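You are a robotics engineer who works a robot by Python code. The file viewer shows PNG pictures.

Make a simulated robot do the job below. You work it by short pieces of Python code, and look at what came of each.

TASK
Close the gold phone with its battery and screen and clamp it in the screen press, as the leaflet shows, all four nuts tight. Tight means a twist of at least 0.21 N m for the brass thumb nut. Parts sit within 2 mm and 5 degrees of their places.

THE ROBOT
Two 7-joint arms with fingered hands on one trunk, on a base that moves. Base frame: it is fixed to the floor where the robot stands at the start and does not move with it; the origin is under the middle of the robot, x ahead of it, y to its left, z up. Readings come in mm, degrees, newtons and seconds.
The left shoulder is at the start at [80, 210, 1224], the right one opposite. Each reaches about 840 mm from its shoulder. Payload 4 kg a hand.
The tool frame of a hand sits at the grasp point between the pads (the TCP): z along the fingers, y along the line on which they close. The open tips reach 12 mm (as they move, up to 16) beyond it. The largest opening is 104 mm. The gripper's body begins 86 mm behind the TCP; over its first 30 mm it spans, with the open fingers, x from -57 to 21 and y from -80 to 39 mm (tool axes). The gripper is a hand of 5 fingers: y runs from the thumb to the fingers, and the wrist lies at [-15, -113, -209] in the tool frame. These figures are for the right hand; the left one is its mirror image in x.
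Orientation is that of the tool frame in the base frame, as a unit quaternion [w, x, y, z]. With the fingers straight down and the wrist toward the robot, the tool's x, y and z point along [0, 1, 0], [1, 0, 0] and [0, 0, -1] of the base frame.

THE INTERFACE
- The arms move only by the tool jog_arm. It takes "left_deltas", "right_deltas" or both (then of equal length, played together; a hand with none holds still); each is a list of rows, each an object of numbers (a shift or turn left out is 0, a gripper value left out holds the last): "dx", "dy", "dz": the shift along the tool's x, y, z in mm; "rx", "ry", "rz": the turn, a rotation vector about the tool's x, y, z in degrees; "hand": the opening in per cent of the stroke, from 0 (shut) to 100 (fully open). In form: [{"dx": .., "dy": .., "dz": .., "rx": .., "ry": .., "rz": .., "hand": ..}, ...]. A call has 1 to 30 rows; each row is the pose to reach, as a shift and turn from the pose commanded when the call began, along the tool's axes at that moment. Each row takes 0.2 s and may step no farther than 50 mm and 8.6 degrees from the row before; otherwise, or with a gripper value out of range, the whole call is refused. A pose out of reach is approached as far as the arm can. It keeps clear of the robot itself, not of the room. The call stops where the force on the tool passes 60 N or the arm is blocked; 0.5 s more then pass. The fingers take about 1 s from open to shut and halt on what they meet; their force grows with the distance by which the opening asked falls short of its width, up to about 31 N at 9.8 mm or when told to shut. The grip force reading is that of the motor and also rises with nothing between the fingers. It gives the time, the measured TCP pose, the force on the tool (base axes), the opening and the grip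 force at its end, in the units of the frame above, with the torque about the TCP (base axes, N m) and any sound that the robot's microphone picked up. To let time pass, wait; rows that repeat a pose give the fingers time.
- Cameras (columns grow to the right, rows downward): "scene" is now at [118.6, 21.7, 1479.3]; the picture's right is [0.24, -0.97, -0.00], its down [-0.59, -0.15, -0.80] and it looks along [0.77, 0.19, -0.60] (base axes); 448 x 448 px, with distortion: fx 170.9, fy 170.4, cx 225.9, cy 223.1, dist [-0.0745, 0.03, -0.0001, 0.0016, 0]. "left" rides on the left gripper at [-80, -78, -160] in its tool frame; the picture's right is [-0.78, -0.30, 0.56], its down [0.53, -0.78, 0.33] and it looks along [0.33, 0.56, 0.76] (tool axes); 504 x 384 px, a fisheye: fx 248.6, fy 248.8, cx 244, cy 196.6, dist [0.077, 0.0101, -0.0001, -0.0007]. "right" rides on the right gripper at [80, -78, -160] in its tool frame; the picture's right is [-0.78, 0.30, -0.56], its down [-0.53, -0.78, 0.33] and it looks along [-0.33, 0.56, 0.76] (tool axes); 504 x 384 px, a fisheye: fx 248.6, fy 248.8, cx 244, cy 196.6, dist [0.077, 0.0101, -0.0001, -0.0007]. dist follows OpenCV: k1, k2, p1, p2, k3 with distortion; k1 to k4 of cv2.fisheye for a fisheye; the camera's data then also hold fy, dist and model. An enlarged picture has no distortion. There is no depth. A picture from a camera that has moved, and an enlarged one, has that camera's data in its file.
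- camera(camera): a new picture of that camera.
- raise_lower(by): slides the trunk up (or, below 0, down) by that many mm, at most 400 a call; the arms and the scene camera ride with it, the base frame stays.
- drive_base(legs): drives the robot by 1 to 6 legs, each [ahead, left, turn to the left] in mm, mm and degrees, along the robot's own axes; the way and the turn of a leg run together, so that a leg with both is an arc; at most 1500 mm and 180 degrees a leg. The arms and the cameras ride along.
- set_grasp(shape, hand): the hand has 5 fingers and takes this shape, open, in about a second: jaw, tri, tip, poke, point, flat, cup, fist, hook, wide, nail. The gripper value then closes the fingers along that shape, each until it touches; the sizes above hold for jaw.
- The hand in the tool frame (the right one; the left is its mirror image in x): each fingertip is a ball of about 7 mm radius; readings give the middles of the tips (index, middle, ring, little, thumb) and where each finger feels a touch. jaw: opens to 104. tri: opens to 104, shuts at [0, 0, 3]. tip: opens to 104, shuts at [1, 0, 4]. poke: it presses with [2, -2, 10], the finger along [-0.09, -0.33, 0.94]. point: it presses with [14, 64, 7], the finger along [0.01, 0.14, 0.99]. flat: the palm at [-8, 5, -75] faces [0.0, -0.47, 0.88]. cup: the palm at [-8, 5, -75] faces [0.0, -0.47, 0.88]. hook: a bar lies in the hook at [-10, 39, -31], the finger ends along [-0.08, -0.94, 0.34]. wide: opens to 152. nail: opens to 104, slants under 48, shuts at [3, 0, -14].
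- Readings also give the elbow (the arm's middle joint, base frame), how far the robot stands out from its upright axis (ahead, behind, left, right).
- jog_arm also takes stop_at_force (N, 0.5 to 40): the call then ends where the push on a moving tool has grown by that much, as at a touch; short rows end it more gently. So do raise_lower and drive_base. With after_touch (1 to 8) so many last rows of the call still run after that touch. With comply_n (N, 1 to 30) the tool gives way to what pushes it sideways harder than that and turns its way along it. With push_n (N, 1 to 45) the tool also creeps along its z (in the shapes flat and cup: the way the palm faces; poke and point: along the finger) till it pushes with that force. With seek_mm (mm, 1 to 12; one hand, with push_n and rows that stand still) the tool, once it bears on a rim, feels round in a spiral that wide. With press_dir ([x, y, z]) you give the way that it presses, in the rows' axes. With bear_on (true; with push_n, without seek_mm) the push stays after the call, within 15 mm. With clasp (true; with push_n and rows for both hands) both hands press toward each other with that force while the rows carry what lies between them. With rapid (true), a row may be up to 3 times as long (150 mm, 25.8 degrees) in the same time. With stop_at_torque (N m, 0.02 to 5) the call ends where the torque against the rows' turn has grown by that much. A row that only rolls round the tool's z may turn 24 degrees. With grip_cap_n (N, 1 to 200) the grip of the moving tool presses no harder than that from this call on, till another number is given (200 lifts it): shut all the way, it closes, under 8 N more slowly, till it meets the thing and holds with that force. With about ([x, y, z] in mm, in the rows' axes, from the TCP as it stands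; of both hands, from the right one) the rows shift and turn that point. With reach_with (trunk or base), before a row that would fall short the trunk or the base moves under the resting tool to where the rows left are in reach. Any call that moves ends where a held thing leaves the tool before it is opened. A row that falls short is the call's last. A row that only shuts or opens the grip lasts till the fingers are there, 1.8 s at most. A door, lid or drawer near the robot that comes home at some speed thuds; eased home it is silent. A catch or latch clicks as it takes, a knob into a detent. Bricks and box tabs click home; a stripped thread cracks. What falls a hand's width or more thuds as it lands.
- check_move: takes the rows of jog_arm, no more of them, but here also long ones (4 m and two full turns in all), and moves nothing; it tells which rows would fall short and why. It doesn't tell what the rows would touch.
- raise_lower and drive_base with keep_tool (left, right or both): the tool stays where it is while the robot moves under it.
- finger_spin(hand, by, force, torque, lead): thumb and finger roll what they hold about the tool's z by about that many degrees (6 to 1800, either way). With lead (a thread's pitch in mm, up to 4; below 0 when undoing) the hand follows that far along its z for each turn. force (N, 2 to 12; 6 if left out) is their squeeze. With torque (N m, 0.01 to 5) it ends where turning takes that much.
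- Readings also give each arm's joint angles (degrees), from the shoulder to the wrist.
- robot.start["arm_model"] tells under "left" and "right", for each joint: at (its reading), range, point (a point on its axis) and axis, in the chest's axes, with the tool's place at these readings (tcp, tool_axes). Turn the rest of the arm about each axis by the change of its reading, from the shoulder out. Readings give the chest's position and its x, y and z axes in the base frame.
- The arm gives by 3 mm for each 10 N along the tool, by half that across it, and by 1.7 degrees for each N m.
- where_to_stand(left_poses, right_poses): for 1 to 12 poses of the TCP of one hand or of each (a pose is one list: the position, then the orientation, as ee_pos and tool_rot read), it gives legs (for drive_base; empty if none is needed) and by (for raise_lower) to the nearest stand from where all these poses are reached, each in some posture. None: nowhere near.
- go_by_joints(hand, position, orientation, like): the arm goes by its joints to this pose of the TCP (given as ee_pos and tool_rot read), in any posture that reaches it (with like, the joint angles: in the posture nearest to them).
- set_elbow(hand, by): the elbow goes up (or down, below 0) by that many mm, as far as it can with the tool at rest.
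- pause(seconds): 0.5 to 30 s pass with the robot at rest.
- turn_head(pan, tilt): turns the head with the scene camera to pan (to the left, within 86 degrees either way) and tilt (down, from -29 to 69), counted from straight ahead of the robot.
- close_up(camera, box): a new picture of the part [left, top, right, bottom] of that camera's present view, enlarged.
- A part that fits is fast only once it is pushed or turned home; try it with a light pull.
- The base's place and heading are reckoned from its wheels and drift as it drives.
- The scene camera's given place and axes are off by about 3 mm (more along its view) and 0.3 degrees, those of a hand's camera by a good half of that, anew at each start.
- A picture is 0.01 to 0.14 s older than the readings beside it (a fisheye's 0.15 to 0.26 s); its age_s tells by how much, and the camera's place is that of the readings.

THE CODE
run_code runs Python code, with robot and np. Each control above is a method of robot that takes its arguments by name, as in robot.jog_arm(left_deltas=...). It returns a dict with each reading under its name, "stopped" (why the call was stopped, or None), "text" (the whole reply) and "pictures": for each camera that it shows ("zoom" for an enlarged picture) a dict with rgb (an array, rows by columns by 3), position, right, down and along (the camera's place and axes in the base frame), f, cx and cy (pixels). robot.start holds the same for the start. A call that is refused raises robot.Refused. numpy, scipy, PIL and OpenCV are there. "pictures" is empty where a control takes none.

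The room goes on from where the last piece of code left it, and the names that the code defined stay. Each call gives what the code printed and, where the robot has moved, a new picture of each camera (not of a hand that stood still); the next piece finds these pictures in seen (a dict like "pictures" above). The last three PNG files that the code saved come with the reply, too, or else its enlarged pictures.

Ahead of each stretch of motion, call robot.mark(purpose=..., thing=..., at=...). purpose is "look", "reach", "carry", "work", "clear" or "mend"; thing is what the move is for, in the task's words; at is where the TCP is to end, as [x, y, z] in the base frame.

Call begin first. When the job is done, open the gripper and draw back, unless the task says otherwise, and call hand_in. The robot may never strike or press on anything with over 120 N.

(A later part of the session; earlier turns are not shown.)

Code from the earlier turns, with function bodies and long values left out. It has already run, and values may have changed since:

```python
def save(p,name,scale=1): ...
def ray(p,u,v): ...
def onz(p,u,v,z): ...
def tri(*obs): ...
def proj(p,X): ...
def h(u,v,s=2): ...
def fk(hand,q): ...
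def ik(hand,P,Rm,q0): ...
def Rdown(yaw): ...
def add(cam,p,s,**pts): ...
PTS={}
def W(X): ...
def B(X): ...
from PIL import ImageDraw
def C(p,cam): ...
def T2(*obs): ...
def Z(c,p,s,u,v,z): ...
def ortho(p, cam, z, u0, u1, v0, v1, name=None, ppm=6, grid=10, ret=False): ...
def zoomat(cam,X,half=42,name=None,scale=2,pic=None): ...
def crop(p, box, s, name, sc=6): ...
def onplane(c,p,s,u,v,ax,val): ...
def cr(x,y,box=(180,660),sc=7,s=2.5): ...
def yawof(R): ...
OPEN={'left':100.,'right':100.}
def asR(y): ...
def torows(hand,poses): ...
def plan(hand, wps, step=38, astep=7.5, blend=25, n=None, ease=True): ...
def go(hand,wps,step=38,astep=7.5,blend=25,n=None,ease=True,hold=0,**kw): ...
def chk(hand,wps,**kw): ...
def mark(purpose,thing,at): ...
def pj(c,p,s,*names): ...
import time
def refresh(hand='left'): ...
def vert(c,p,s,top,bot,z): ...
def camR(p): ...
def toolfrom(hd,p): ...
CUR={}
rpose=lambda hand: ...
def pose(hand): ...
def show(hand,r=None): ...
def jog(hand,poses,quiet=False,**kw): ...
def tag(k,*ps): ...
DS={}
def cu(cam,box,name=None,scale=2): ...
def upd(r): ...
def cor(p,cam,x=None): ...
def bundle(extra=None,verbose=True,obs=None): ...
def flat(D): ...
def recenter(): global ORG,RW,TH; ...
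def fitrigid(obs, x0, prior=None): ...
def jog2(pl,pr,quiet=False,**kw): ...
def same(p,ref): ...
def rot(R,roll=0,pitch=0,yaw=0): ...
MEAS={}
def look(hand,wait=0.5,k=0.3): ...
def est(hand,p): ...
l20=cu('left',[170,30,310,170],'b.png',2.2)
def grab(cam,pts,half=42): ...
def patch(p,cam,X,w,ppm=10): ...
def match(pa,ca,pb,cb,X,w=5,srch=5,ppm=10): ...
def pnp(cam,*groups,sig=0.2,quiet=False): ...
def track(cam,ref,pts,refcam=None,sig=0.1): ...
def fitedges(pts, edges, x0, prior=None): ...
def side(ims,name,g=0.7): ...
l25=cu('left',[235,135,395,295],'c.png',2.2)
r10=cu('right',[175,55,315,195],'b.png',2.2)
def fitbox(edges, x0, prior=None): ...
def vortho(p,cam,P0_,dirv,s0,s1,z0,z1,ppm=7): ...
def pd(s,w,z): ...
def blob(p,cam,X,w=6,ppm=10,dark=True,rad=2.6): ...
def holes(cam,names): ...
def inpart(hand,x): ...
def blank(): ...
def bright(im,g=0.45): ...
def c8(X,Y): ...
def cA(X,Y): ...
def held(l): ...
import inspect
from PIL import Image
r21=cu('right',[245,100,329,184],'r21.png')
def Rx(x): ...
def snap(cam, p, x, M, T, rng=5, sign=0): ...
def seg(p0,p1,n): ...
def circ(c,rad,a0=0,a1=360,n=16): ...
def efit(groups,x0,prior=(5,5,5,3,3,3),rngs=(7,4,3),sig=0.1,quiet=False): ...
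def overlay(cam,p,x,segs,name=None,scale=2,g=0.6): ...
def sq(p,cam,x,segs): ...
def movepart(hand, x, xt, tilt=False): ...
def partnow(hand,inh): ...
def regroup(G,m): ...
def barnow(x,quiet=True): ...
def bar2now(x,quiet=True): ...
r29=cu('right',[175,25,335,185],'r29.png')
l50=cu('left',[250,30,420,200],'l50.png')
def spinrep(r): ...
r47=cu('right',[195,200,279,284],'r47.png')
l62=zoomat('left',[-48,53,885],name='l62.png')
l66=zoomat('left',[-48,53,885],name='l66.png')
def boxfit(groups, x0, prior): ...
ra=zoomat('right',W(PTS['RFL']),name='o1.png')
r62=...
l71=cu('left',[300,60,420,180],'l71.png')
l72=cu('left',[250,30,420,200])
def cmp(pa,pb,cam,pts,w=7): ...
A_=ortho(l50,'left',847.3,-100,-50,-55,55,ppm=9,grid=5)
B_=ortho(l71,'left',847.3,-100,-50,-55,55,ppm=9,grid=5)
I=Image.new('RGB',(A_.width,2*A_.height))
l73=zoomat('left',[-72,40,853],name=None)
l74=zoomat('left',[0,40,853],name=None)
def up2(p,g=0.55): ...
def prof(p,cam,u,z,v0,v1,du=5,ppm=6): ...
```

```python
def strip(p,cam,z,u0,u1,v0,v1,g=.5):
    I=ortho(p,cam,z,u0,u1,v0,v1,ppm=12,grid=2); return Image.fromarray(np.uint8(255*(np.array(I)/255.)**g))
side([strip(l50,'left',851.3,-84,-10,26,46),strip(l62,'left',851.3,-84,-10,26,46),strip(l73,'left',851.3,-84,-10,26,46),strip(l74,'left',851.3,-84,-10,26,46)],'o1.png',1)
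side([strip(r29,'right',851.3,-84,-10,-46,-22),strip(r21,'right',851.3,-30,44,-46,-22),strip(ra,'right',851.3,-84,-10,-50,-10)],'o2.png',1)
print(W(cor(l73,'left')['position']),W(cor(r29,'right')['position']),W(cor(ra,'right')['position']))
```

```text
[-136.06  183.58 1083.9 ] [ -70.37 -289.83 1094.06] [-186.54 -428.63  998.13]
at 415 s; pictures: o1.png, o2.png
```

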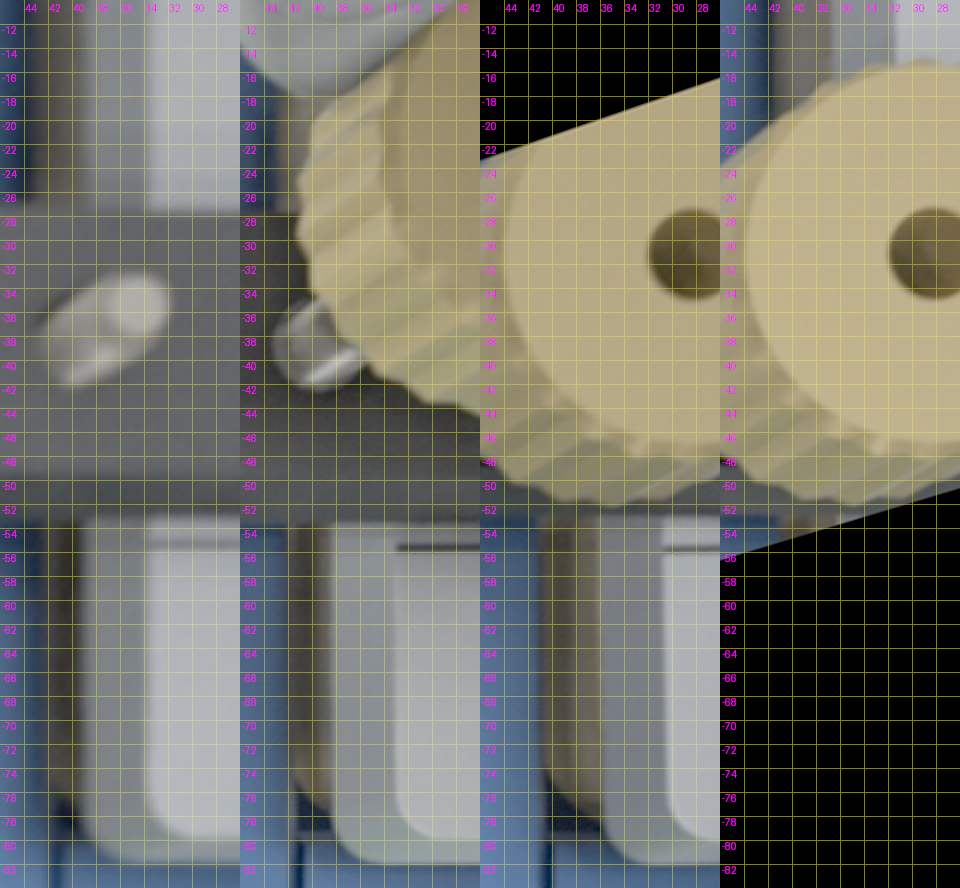

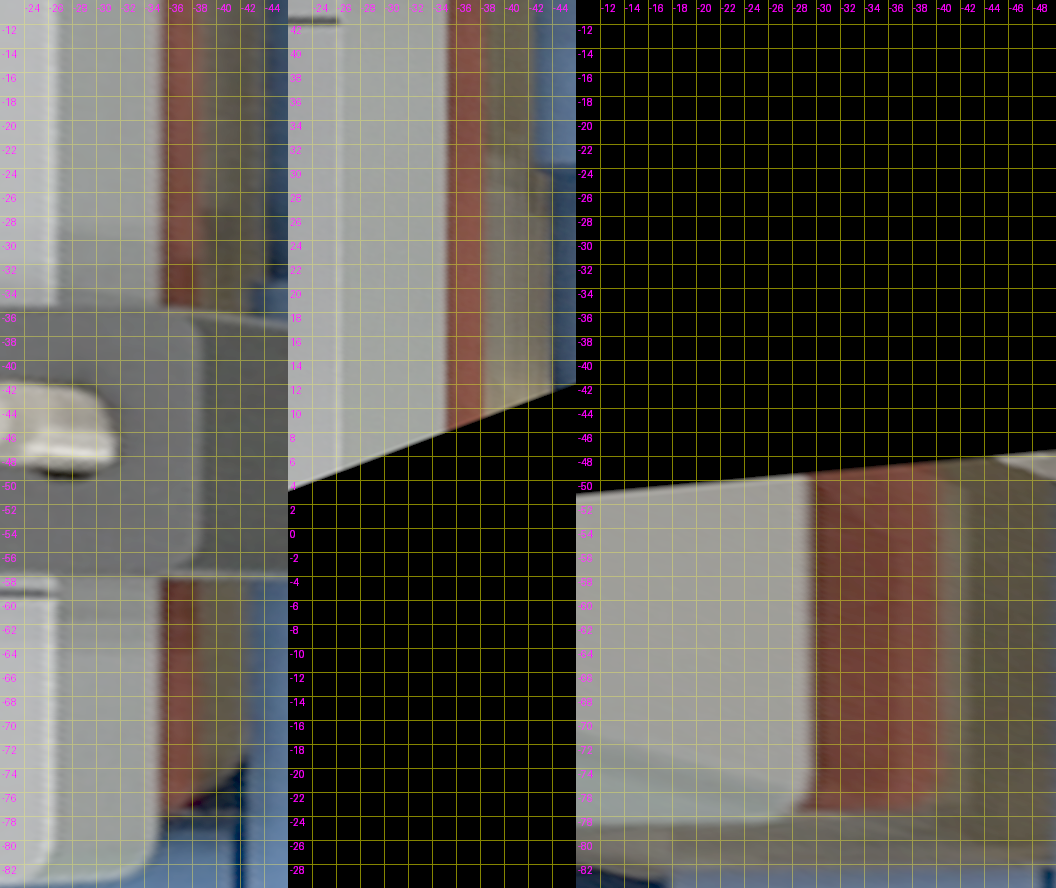

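```python
def prof(p,cam,u,z,v0,v1,du=5,ppm=4):
    im,us,vs=ortho(p,cam,z,u-du,u+du,v0,v1,ppm=ppm,ret=True); return vs,im.astype(float).mean(0)
for nm,p_,u in (('now near',l73,-62),('now mid',l74,-8),('before nut3',l62,-62),('after undo',l66,-64)):
    vs,c_=prof(p_,'left',u,851.3,34.5,42)
    print(nm); print(' '.join('%.1f:%d,%d,%d'%(v,*c) for v,c in zip(vs[::-1],c_[::-1])))
```

```text
now near
34.6:57,61,67 34.9:57,62,67 35.1:57,62,67 35.4:57,61,66 35.6:57,60,63 35.9:57,57,57 36.1:53,51,46 36.4:46,42,35 36.6:41,37,29 36.9:40,36,28 37.1:39,35,29 37.4:37,35,29 37.6:36,34,28 37.9:34,32,27 38.1:31,29,24 38.4:27,25,20 38.6:23,22,17 38.9:21,20,15 39.1:21,19,15 39.4:21,19,14 39.6:22,20,15 39.9:23,21,17 40.1:25,23,18 40.4:25,23,20 40.6:21,21,20 40.9:17,18,23 41.1:16,21,32 41.4:18,27,43 41.6:20,31,51 41.9:20,33,55
now mid
34.6:74,80,85 34.9:74,79,84 35.1:74,79,85 35.4:74,79,85 35.6:74,79,85 35.9:74,79,85 36.1:75,79,84 36.4:73,77,80 36.6:67,68,69 36.9:57,56,53 37.1:51,48,42 37.4:49,47,41 37.6:49,47,42 37.9:48,46,41 38.1:47,45,42 38.4:47,45,41 38.6:47,45,42 38.9:48,46,42 39.1:48,46,42 39.4:47,46,42 39.6:46,45,41 39.9:45,43,39 40.1:42,41,38 40.4:39,38,35 40.6:35,34,32 40.9:31,30,29 41.1:26,26,26 41.4:20,21,23 41.6:11,14,19 41.9:6,9,17
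before nut3
34.6:76,82,86 34.9:76,82,86 35.1:75,82,85 35.4:75,81,85 35.6:76,82,85 35.9:76,82,86 36.1:76,82,85 36.4:76,81,85 36.6:75,81,85 36.9:75,82,85 37.1:76,82,85 37.4:76,81,85 37.6:75,81,85 37.9:75,79,82 38.1:69,72,72 38.4:57,57,55 38.6:44,43,39 38.9:37,35,31 39.1:33,31,28 39.4:28,27,24 39.6:23,22,19 39.9:19,18,15 40.1:17,15,13 40.4:15,14,12 40.6:15,14,12 40.9:16,15,13 41.1:17,16,14 41.4:19,18,16 41.6:20,19,19 41.9:18,19,23
after undo
34.6:71,77,82 34.9:71,77,82 35.1:71,77,82 35.4:71,77,82 35.6:71,76,82 35.9:70,76,82 36.1:71,76,81 36.4:70,74,79 36.6:66,68,69 36.9:57,56,53 37.1:52,48,40 37.4:50,46,36 37.6:47,44,35 37.9:45,42,35 38.1:43,41,35 38.4:42,40,34 38.6:40,37,31 38.9:36,34,28 39.1:31,29,24 39.4:28,26,20 39.6:26,24,19 39.9:25,23,18 40.1:26,23,18 40.4:28,25,20 40.6:30,28,22 40.9:30,28,23 41.1:26,24,22 41.4:20,21,24 41.6:20,25,36 41.9:21,31,48
at 415 s; pictures: none, as the robot has not moved
```

```python
CUR['left']=MEAS['left']
wps=[([-12,252,893],Rdown(-80),50)]
c_=robot.check_move(left_deltas=torows('left',plan('left',wps,step=30)))['text']; print(c_[:100]); assert 'every row is in reach' in c_
mark('look','red pad under the grey plate',wps[0][0])
r=go('left',wps,step=30,hold=1)
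p=look('left')
l75=zoomat('left',[-50,30,855],name=None); l76=zoomat('left',[45,30,855],name=None); l77=zoomat('left',[0,30,855],half=90,name='l77.png')
up2(l75,.6).save('o1.png'); up2(l76,.6).save('o2.png')
```

```text
every row is in reach
left fingertips at the last pose, as now bent (base frame): [[708.0, 380.0, 89
left read [-11.08 251.91 895.6 ] yaw -80.27 [ 0.31 -0.27] gap 51.0 grip 0.1 F [-1.08 -0.94 -0.3 ] T [-0.03 -0.03 -0.01] t 417.0
   left_fingertips: [[-8.7, 33.1, 4.2], [8.8, 33.1, 4.0], [24.6, -6.2, -56.3], [36.4, -7.4, -62.0], [0.1, -33.5, 3.1]]
left cam [-11.96 252.21 895.41] yaw -80.16 [ 0.31 -0.28] minus aim [0.04 0.21 2.41]
at 417 s; pictures: scene, left, l77.png, o1.png, o2.png
```

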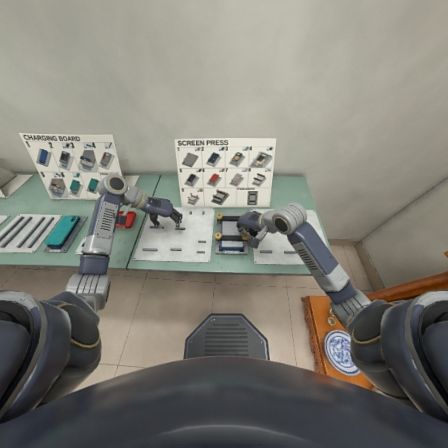

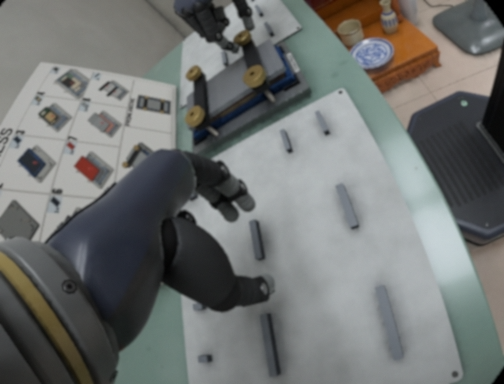

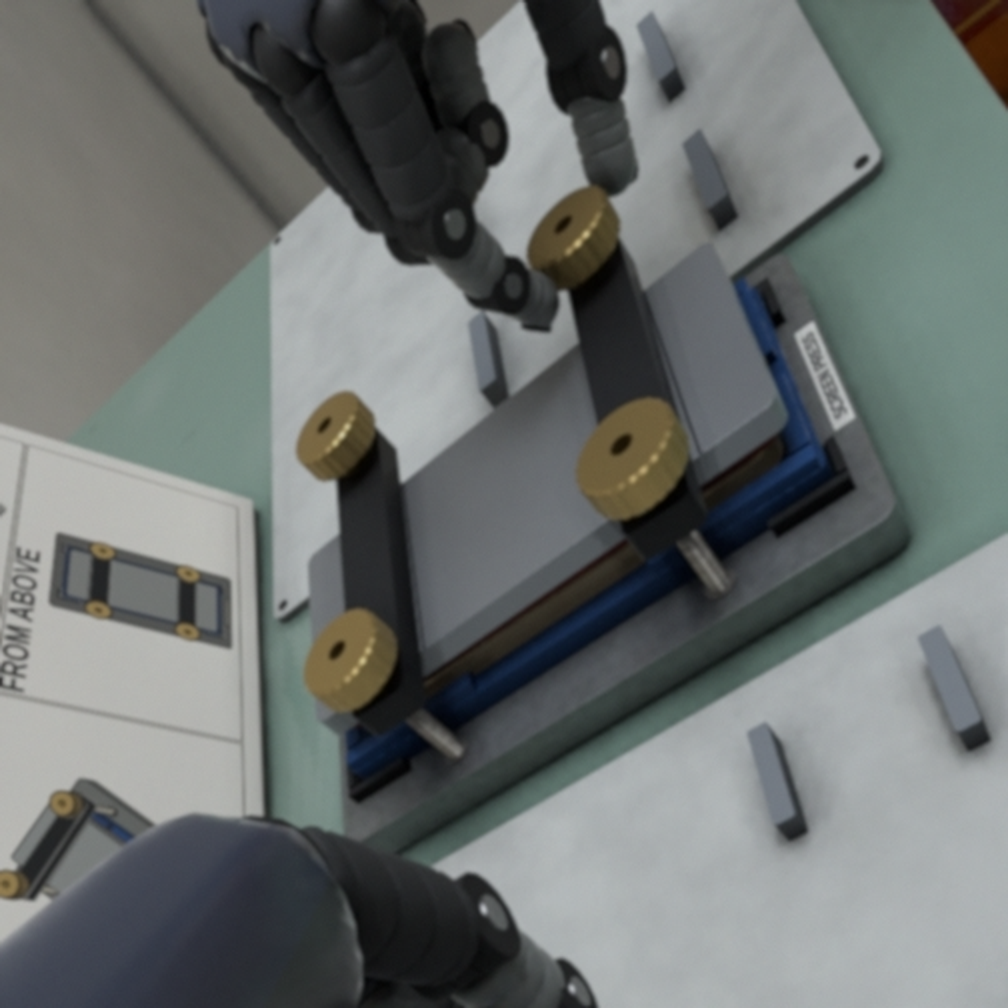

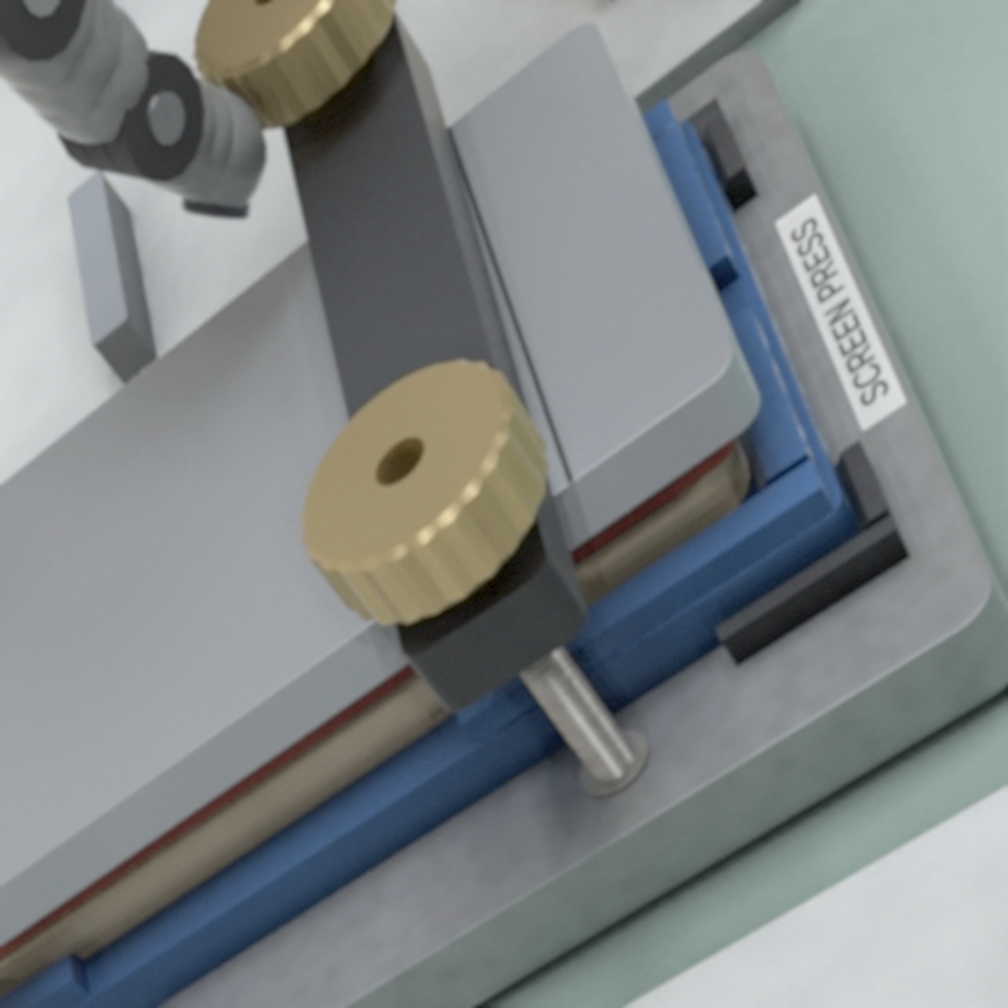

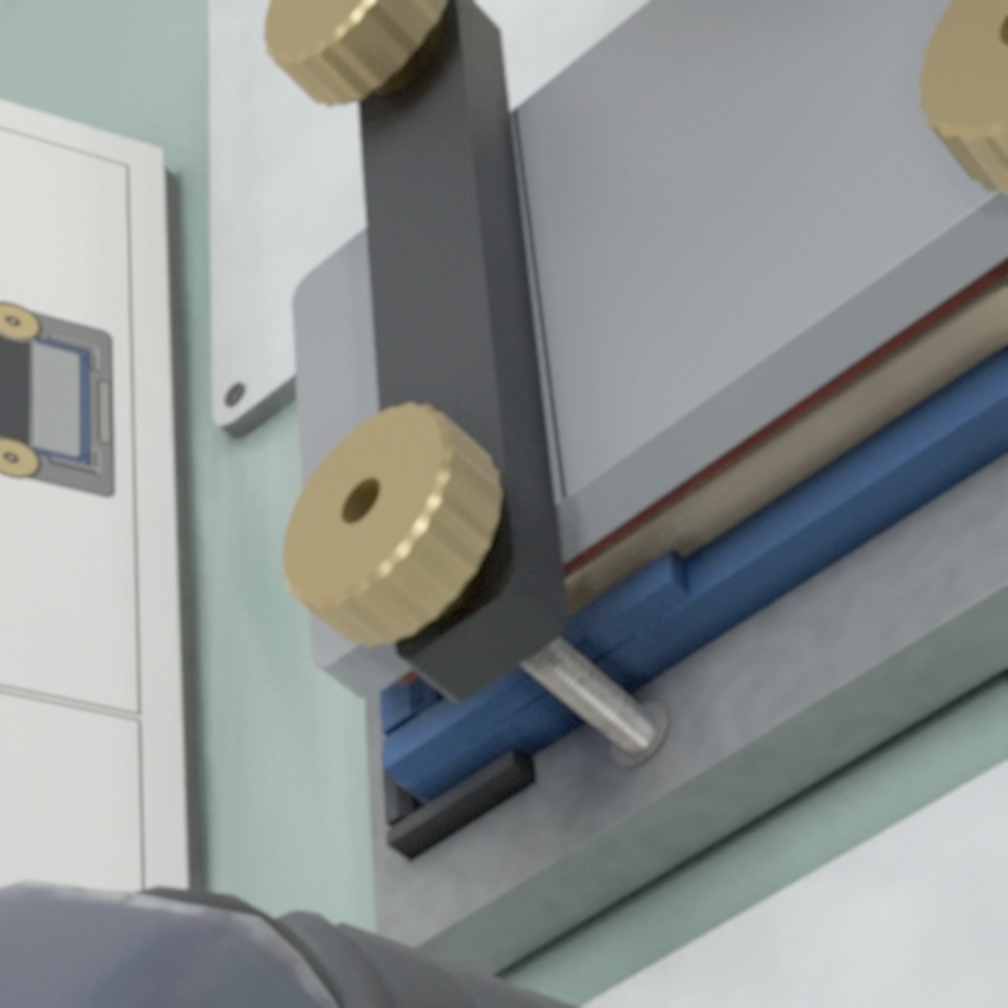

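```python
gs=holes('left',['LFR','LFL'])
pnp('left',(l75,2,{'NFL':(399,461),'bFL':(614,763),'lab1':(776,219),'lab2':(815,194),'lab3':(865,431),'lab4':(906,403)}),(l76,2,{'NBL':(361,500),'bBL':(639,735),'RBL':(235,394)}),(l77,2,{'RFL':(861,161),'NBR':(324,425),'NFR':(563,223)}),*gs,rp=.3)
est('left',l75); C_=W(cor(l75,'left')['position']); print(C_,(C_[1]-38)/(C_[2]-851))
side([strip(l75,'left',851.0,-84,-10,20,48),strip(l75,'left',851.0,-30,44,20,48),strip(l76,'left',851.0,10,84,20,48)],'o1.png',1)
for nm,p_,u in (('near',l75,-63),('mid',l75,-5),('far',l76,30)):
    vs,c_=prof(p_,'left',u,851.0,20,46,du=3,ppm=3)
    print(nm); print(' '.join('%.1f:%d,%d,%d'%(v,*c) for v,c in zip(vs[::-1],c_[::-1]) if v>30))
```

```text
LFR 106 LFL 51 left pnp [-0.54 -2.44  1.77 -0.55  0.06 -0.95] res [0.03 0.11 0.14 0.48 0.1  0.19 0.12 0.53 0.18 0.15 0.37 0.35 0.04 0.05]
left est [-11.85 250.96 894.42] yaw -79.15 aim [-12. 252. 893.]
[-103.55  311.82 1053.86] 1.3498090150665694
near
30.2:81,86,91 30.5:82,86,91 30.8:81,86,91 31.2:82,87,91 31.5:82,87,91 31.8:80,84,88 32.2:72,74,77 32.5:55,55,57 32.8:37,32,32 33.2:25,14,14 33.5:23,8,6 33.8:26,8,6 34.2:27,8,6 34.5:27,8,6 34.8:25,8,6 35.2:22,8,6 35.5:21,11,10 35.8:25,18,16 36.2:30,25,21 36.5:35,30,24 36.8:42,36,28 37.2:49,42,33 37.5:55,48,39 37.8:60,54,44 38.2:63,58,48 38.5:63,58,49 38.8:60,56,47 39.2:57,52,44 39.5:53,49,40 39.8:49,45,37 40.2:47,43,35 40.5:45,41,34 40.8:42,39,31 41.2:39,36,28 41.5:36,33,26 41.8:33,30,24 42.2:33,30,23 42.5:32,29,23 42.8:31,28,22 43.2:28,26,23 43.5:26,26,27 43.8:25,28,35 44.2:24,30,44 44.5:22,33,52 44.8:21,34,57 45.2:21,36,61 45.5:22,38,64 45.8:23,39,66
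mid
30.2:90,95,99 30.5:90,95,98 30.8:89,95,98 31.2:89,95,98 31.5:89,95,98 31.8:90,96,99 32.2:90,95,99 32.5:90,95,98 32.8:88,90,93 33.2:79,79,81 33.5:64,59,60 33.8:47,37,37 34.2:37,20,19 34.5:36,15,12 34.8:39,15,12 35.2:40,15,12 35.5:39,16,13 35.8:37,19,15 36.2:36,22,18 36.5:36,26,20 36.8:40,32,25 37.2:47,41,31 37.5:55,49,38 37.8:63,57,44 38.2:69,63,50 38.5:73,66,53 38.8:74,68,55 39.2:75,69,55 39.5:76,69,56 39.8:77,70,57 40.2:77,70,57 40.5:76,69,56 40.8:76,69,56 41.2:75,68,56 41.5:75,68,56 41.8:75,68,56 42.2:74,68,55 42.5:72,66,54 42.8:70,64,53 43.2:68,62,50 43.5:66,60,49 43.8:63,58,47 44.2:61,55,45 44.5:57,52,43 44.8:53,49,40 45.2:51,47,38 45.5:48,45,36 45.8:46,42,34
far
30.2:86,92,95 30.5:86,92,95 30.8:86,92,95 31.2:86,92,94 31.5:86,92,94 31.8:86,92,95 32.2:86,92,94 32.5:86,91,95 32.8:87,91,95 33.2:85,90,92 33.5:79,81,83 33.8:66,64,65 34.2:49,41,42 34.5:36,23,22 34.8:32,14,12 35.2:34,13,10 35.5:35,14,11 35.8:35,16,13 36.2:35,20,15 36.5:36,24,18 36.8:40,31,22 37.2:47,40,30 37.5:55,48,37 37.8:59,53,41 38.2:60,54,43 38.5:60,54,43 38.8:59,54,43 39.2:58,53,43 39.5:56,52,41 39.8:56,51,41 40.2:56,51,41 40.5:55,51,41 40.8:54,49,40 41.2:53,49,39 41.5:52,48,38 41.8:51,47,38 42.2:50,46,37 42.5:48,44,36 42.8:45,41,33 43.2:40,37,31 43.5:36,34,30 43.8:32,31,30 44.2:27,28,31 44.5:22,25,32 44.8:19,24,33 45.2:17,24,35 45.5:17,25,38 45.8:18,26,41
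at 417 s; pictures: o1.png
```

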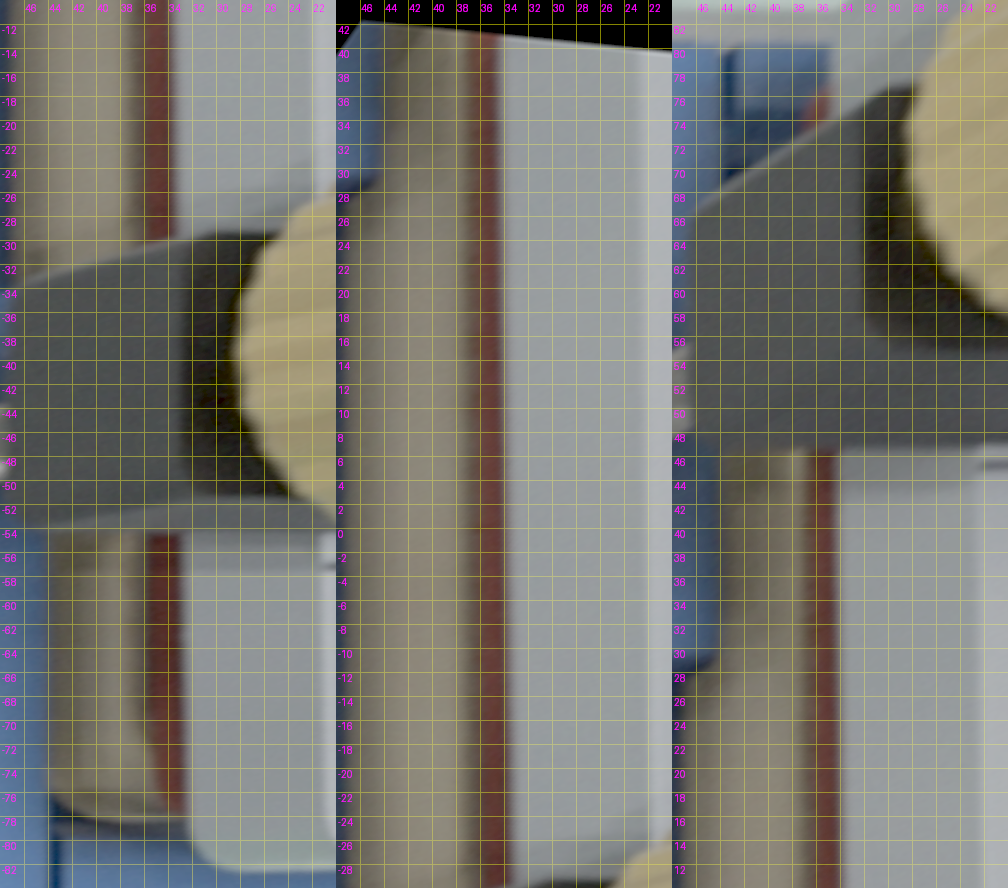

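```python
ks=('l17','l18','r7','l19','l20','r8','l21','l22','l23','l24','r9','l25','r10','r11','l26','l27')
I=Image.new('RGB',(1008,1008))
for i,k in enumerate(ks):
    im=Image.fromarray(globals()[k]['rgb']).resize((252,252)); ImageDraw.Draw(im).text((3,3),k,fill=(255,0,255)); I.paste(im,((i%4)*252,(i//4)*252))
    print(k,globals()[k].get('shot'),[c for c in ('left','right','scene') if (c,globals()[k].get('shot')) in DS],W(globals()[k]['position']))
I.save('o1.png')
```

```text
l17 19 [] [-159.96  201.19  998.9 ]
l18 22 ['left', 'right'] [ -91.52   78.33 1044.6 ]
r7 22 ['left', 'right'] [ -70.1  -290.81 1097.8 ]
l19 23 ['left'] [-123.1   295.14 1010.  ]
l20 23 ['left'] [-123.1   295.14 1010.  ]
r8 31 ['left', 'right', 'scene'] [ -71.07 -291.03 1097.6 ]
l21 30 ['left'] [-119.37  295.88  995.8 ]
l22 26 [] [-119.03  295.17 1023.  ]
l23 29 ['left'] [-122.02  295.09  998.1 ]
l24 31 ['left', 'right', 'scene'] [ -82.82   80.12 1028.7 ]
r9 31 ['left', 'right', 'scene'] [ -71.07 -291.03 1097.6 ]
l25 34 ['left', 'scene'] [ -79.25   80.27 1041.8 ]
r10 31 ['left', 'right', 'scene'] [ -71.07 -291.03 1097.6 ]
r11 31 ['left', 'right', 'scene'] [ -71.07 -291.03 1097.6 ]
l26 34 ['left', 'scene'] [ -79.25   80.27 1041.8 ]
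l27 34 ['left', 'scene'] [ -79.25   80.27 1041.8 ]
at 417 s; pictures: o1.png
```

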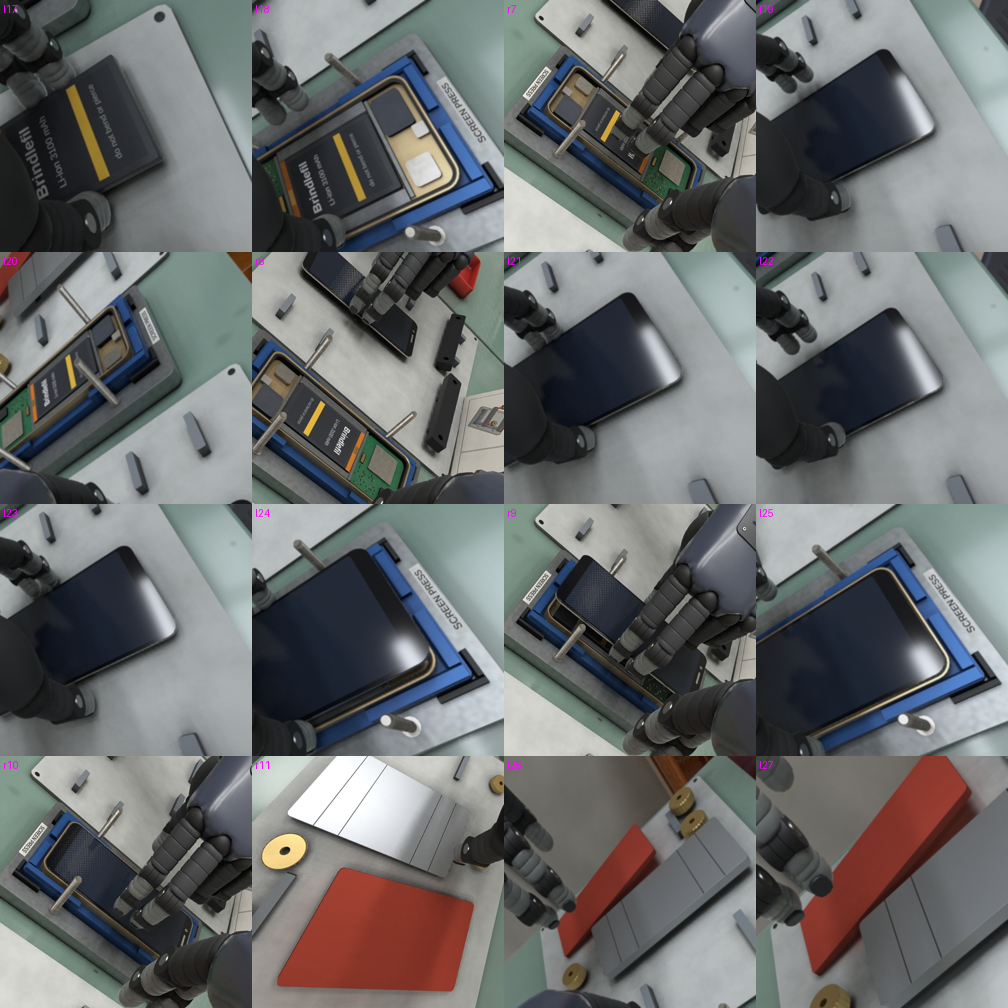

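```python
I=ortho(l25,'left',850.6,-88,-20,-48,48,ppm=10,grid=4); Image.fromarray(np.uint8(255*(np.array(I)/255.)**.6)).save('o1.png')
side([strip(l20,'left',850.6,-86,-10,26,50),strip(l75,'left',850.6,-86,-10,26,50),strip(r10,'right',850.6,-86,-10,-48,-28)],'o2.png',1)
```

```text
at 417 s; pictures: o1.png, o2.png
```

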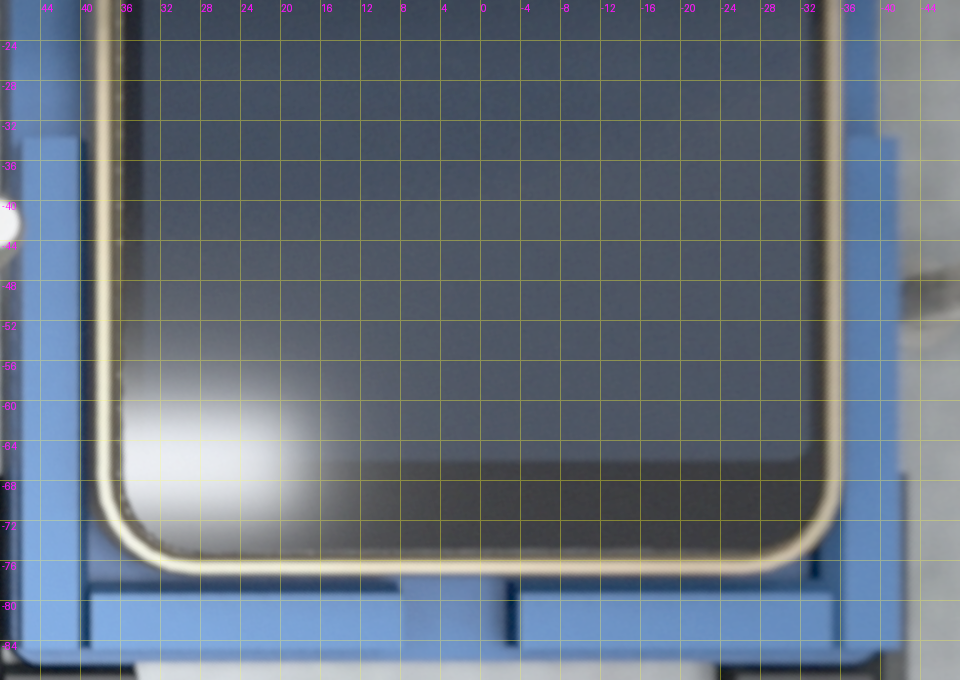

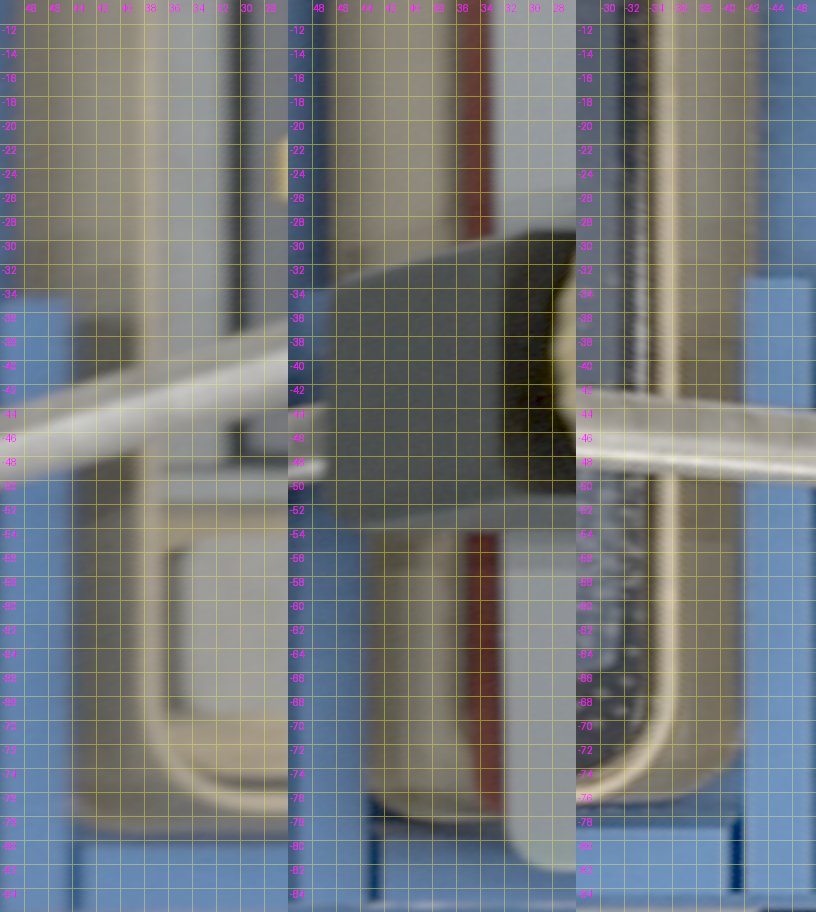

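```python
print('line end now',T2(('left',l73,2,320,497),('left',l75,2,570,481)),T2(('right',r62,2,481,365),('left',l75,2,570,481)))
print('line end before',T2(('left',l62,2,673,588),('right',r47,2,188,799)),T2(('left',l50,2,545,641),('right',r29,2,349,431)))
print('far line end now',T2(('left',l74,2,145,494),('left',l76,2,565,499)))
print('guide corner',T2(('left',l73,2,627,716),('left',l75,2,899,530)))
print('mould corner',T2(('left',l73,2,580,635),('left',l75,2,827,489)))
print('step top',T2(('left',l74,2,228,600),('left',l76,2,672,552)))
Image.fromarray(np.uint8(255*(l75['rgb'][330:500,0:170]/255.)**.5)).resize((850,850),Image.LANCZOS).save('o1.png')
side([vortho(l76,'left',[0,44.6,0],[1,0,0],15,45,833,852,ppm=16),vortho(l74,'left',[0,44.6,0],[1,0,0],15,45,833,852,ppm=16)],'o2.png',.55)
print('NFL',T2(('left',l73,2,112,476),('left',l75,2,399,461)))
```

```text
line end now (array([-60.11,  38.57, 863.46]), [0.09, 0.09]) (array([-59.98,  38.49, 863.47]), [0.04, 0.04])
line end before (array([-60.19,  41.17, 863.78]), [0.03, 0.03]) (array([-60.  ,  41.46, 863.73]), [0.13, 0.13])
far line end now (array([ 36.1 ,  40.32, 863.49]), [0.17, 0.17])
guide corner (array([-90.64,  48.84, 838.86]), [0.04, 0.04])
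mould corner (array([-85.22,  43.26, 845.45]), [0.14, 0.14])
step top (array([ 27.96,  46.63, 852.33]), [0.06, 0.06])
NFL (array([-47.97,  52.73, 888.14]), [0.03, 0.03])
at 417 s; pictures: o1.png, o2.png
```

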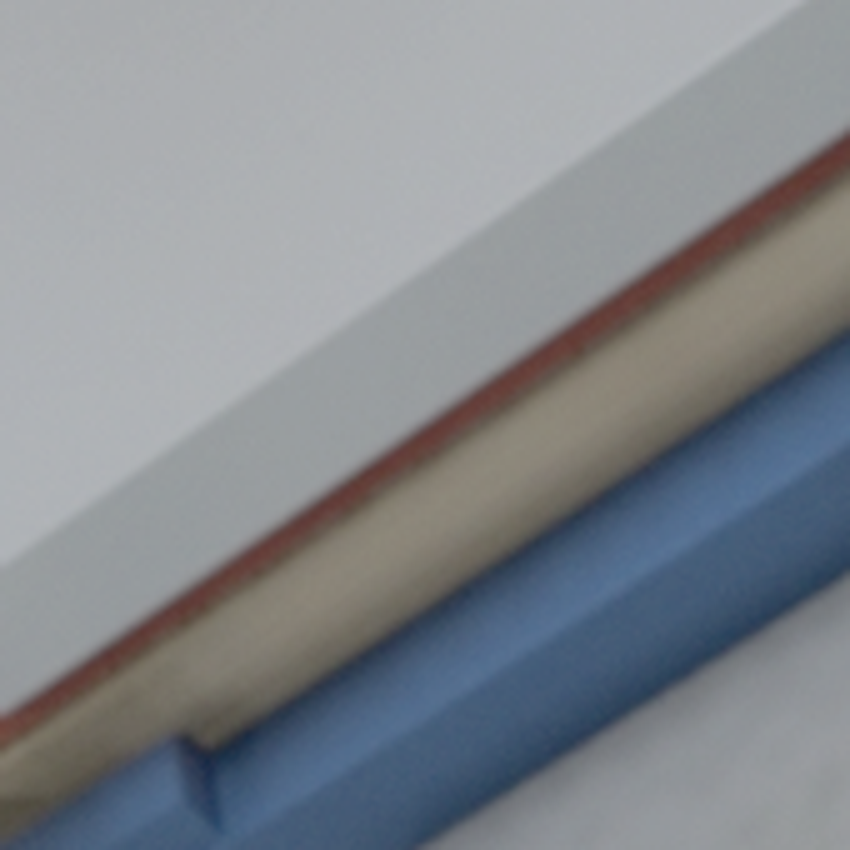

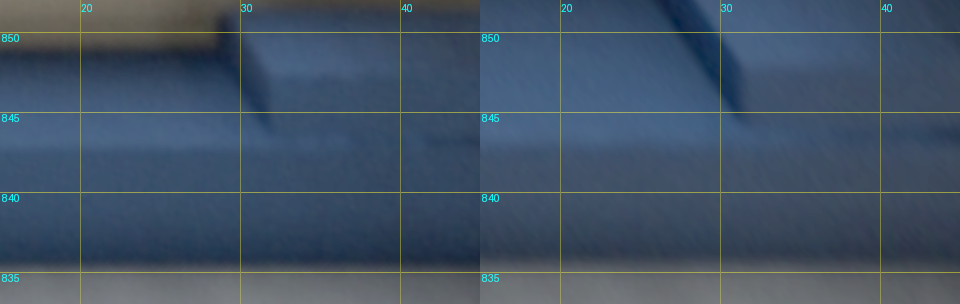

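```python
QS={n:W(PTS[n]) for n in ('LFR','LFL','RFL','RBL','lab2','lab4','gFL','bFL','bBL')}; QS['k']=np.array([-85,112,833.5])
refS=grab('left',QS)
NUT={'FR':np.array([-48.05,-53.0,888.5]),'FL':np.array([-48.05,53.0,888.2]),'BL':np.array([48.05,53.0,888.3]),'BR':np.array([48.05,-53.1,888.5])}
def where(quiet=False):
    pts={k:v for k,v in NUT.items()}; pts.update({n:W(PTS[n]) for n in ('LFR','RFL','LBR','RBL','LFL')})
    g=grab('right',pts); gs=[]; nm=[]
    for n,p in g.items():
        uv,q=blob(p,'right',pts[n],w=8,rad=2.9 if n in NUT else 2.6)
        if q>(22 if n in NUT else 50): gs.append((p,1,{tuple(pts[n]):uv})); nm.append((n,round(q)))
    print(nm); pnp('right',*gs,rp=.25); est('right',gs[0][0]); CUR['right']=MEAS['right']; return g
g=where(); P,R=MEAS['right']; print('nut in tool',R.T@(NUT['FR']-P))
mark('mend','near right thumb nut, eased to re-centre the red pad',P)
r=jog('right',[(P,R,0)]*2,grip_cap_n=7)
r=upd(robot.finger_spin(hand='right',by=-100,force=7)); CUR.pop('right',None); spinrep(r)
time.sleep(.4)
g=where()
track('left',refS,QS)
l78=zoomat('left',[-48,-30,880],name='l78.png')
r63=cu('right',[195,200,279,284],'r63.png')
```

```text
[('LFR', 96), ('RFL', 98)]
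right pnp [ 0.8  -0.1  -0.67  0.05  0.02 -0.05] res [0.03 0.03]
right est [-49.14 -54.34 887.57] yaw 45.32 aim [-47.34 -54.35 887.8 ]
nut in tool [ 0.16  1.71 -0.94]
right read [-48.18 -53.54 887.1 ] yaw 45.29 [-0.01 -0.41] gap 24.0 grip 7.2 F [1.45 0.78 0.1 ] T [ 0.01 -0.02  0.04] t 418.5
   right_mean force: [0.54, 1.12, -0.1]
   right_fingertips: [[-0.3, 19.0, 4.1], [-9.2, -3.3, -54.7], [-24.8, -8.0, -61.4], [-35.9, -6.8, -66.7], [-0.2, -19.6, 3.7]]
   right_touch: [[-0.8, 15.7, 3.7], -, -, -, [1.6, -12.9, 2.8]]
['time_s: 427.4', 'right_ee_pos: [788.6, 118.1, 886.6]', 'right_force: [0.2, -0.4, -0.1]', 'right_wrist_torque: [-0.03, 0.03, 0.03]', 'right_finger_gap: 33.8', 'right_grasp_force: 0.0', 'right_fingertips: [[1.3, 24.1, 4.0], [-8.8, -3.1, -47.0], [-24.9, -6.9, -56.0], [-35.8, -7.7, -61.5], [-0.9, -23.5, 2.6]]', 'fingers rolled: -98.0', 'strokes: 4']
[('LFR', 97), ('RFL', 105)]
right pnp [ 0.65 -0.17 -0.59  0.05  0.01 -0.04] res [0.02 0.03]
right est [-49.3  -54.25 887.4 ] yaw 45.33 aim [-48.58 -53.69 886.6 ]
[('LFR', 1.0), ('LFL', 1.0), ('RFL', 1.0), ('RBL', 1.0), ('lab2', 1.0), ('lab4', 1.0), ('gFL', 1.0), ('bFL', 1.0), ('bBL', 1.0), ('k', 1.0)]
left pnp [ 0.3  -0.43 -0.44  0.02  0.09 -0.01] res [0.06 0.03 0.05 0.03 0.03 0.04 0.06 0.01 0.06 0.18]
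left est [-11.89 251.96 894.56] yaw -80.09 aim [-12. 252. 893.]
at 427 s; pictures: scene, l78.png, r63.png
```

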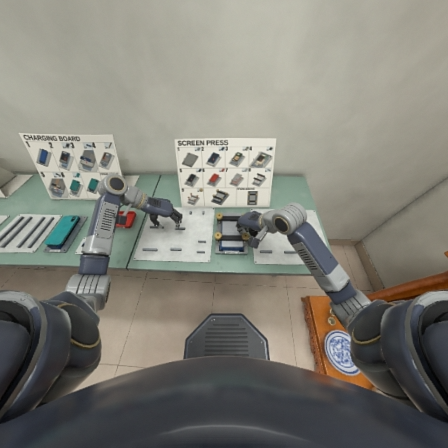

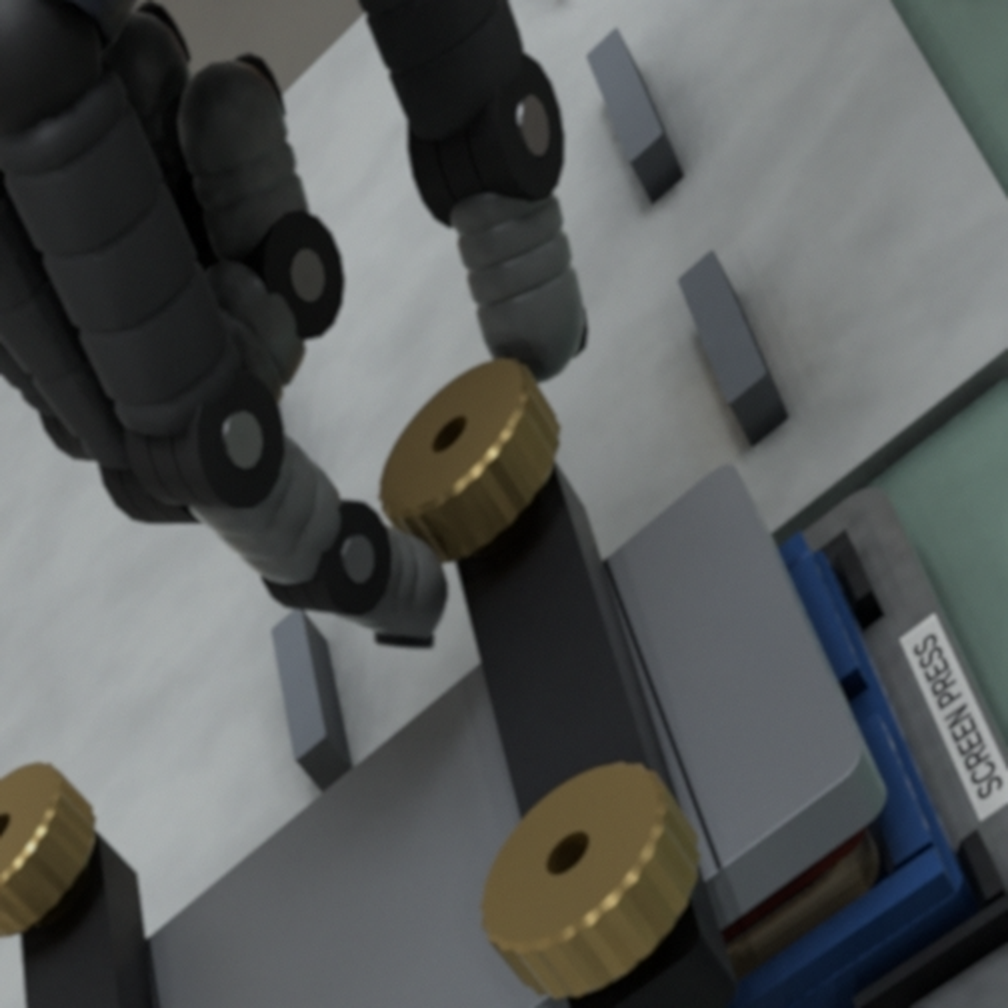

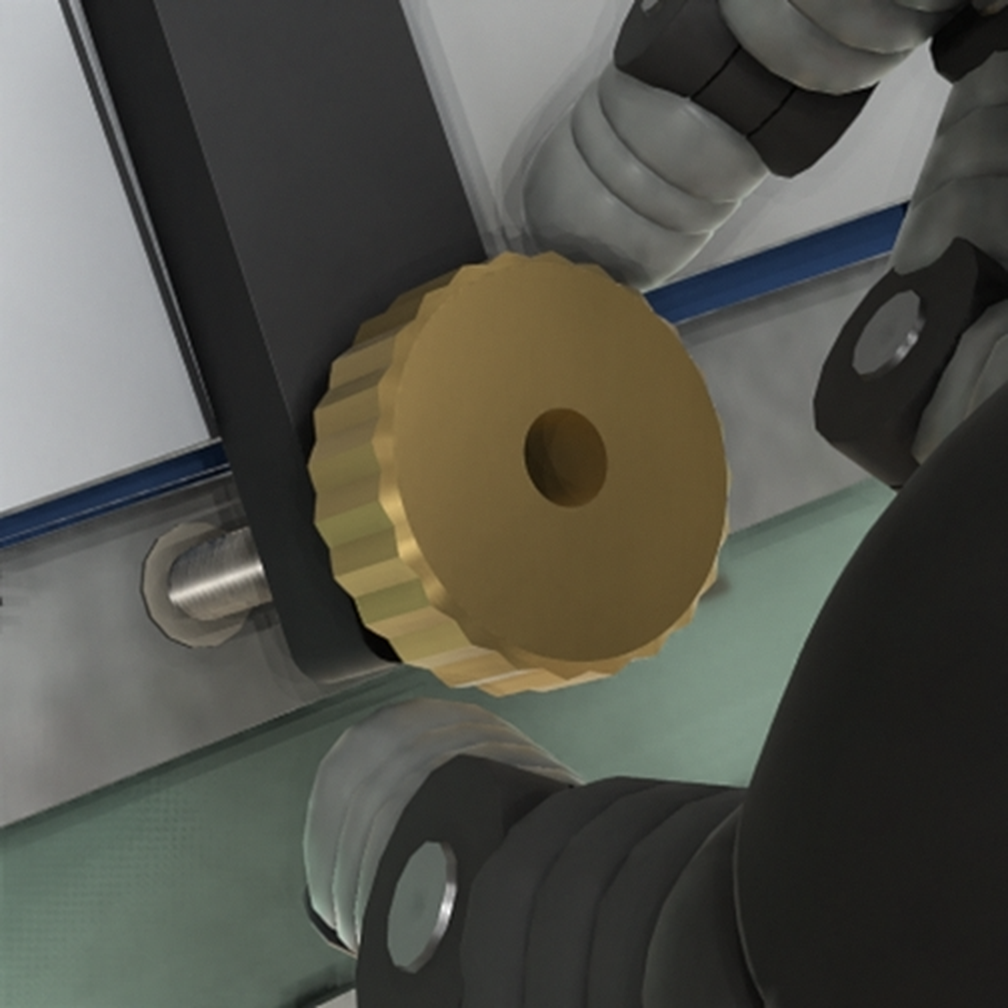

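```python
X,e_=T2(('left',l78,2,449,435),('right',r63,2,566,457)); print('FR',X,e_); NUT['FR'][2]=X[2]
exec(inspect.getsource(where).replace('2.9 if','2.7 if')) if False else None
def where(quiet=False):
    pts={k:v for k,v in NUT.items()}; pts.update({n:W(PTS[n]) for n in ('LFR','RFL','LBR','RBL','LFL')})
    g=grab('right',pts); gs=[]; nm=[]
    for n,p in g.items():
        uv,q=blob(p,'right',pts[n],w=8,rad=2.7 if n in NUT else 2.6)
        if q>(22 if n in NUT else 50): gs.append((p,1,{tuple(pts[n]):uv})); nm.append((n,round(q)))
    print(nm); pnp('right',*gs,rp=.25); est('right',gs[0][0]); CUR['right']=MEAS['right']; return g
def hop(to,purpose,thing,yaw=45):
    P,R=pose('right'); OPEN['right']=33; N=NUT[to]; Rt=Rdown(yaw)
    d=np.r_[(N-P)[:2],0]; d/=np.linalg.norm(d)
    mark(purpose,thing,[N[0],N[1],887.8])
    r=go('right',[(np.r_[P[:2],910],R,39),(np.r_[N[:2],911],Rt,39),(np.r_[N[:2],890.5],Rt,38)],step=24,blend=11,hold=2)
    time.sleep(.3); where(); P,R=MEAS['right']; nt=R.T@(N-P); print('nut in tool',nt); return nt
def pinch(to,cap=7):
    P,R=MEAS['right']; nt=R.T@(NUT[to]-P); d=nt-[0.2,0,-0.6]; d=np.sign(d)*np.maximum(np.abs(d)-0.35,0)
    Pt=P+R@d
    return jog('right',[(Pt,R,34),(Pt,R,0),(Pt,R,0)],grip_cap_n=cap)
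nt=hop('FL','mend','near left thumb nut, eased to re-centre the red pad')
blank()
```

```text
FR [-47.82 -53.03 888.82] [0.12, 0.12]
right read [-47.19  55.   889.  ] yaw 44.81 [ 0.35 -0.1 ] gap 40.1 grip 0.1 F [-0.11 -0.5   0.3 ] T [-0.    0.02  0.01] t 429.6
   right_mean force: [0.02, 0.08, 0.15]
   right_fingertips: [[0.2, 27.0, 3.6], [-7.9, -3.7, -47.4], [-24.9, -6.9, -56.0], [-36.3, -7.4, -61.4], [0.2, -27.6, 3.6]]
[('FR', 47), ('FL', 27), ('BL', 27), ('LFR', 58), ('LFL', 88)]
right pnp [ 1.4   0.1  -1.34 -0.01 -0.04 -0.05] res [0.05 0.26 3.6  0.17 0.07]
right est [-47.29  54.18 890.59] yaw 44.82 aim [-48.05  53.   890.5 ]
nut in tool [-0.29 -1.37  2.39]
at 430 s; pictures: scene, right, z.png
```

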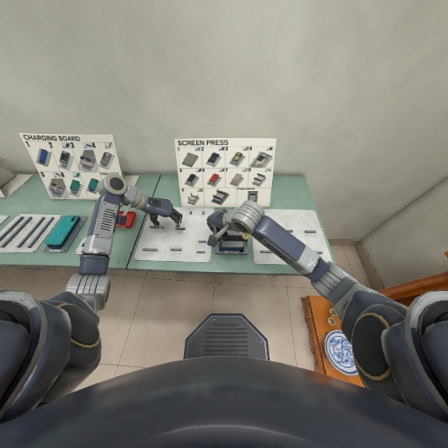

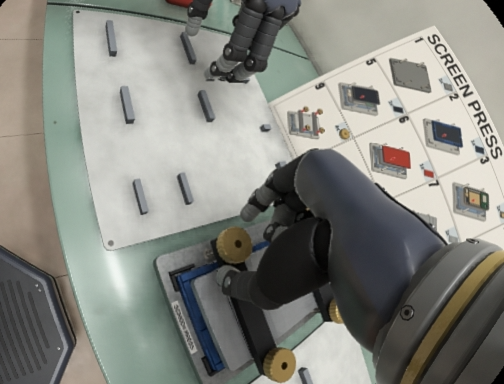

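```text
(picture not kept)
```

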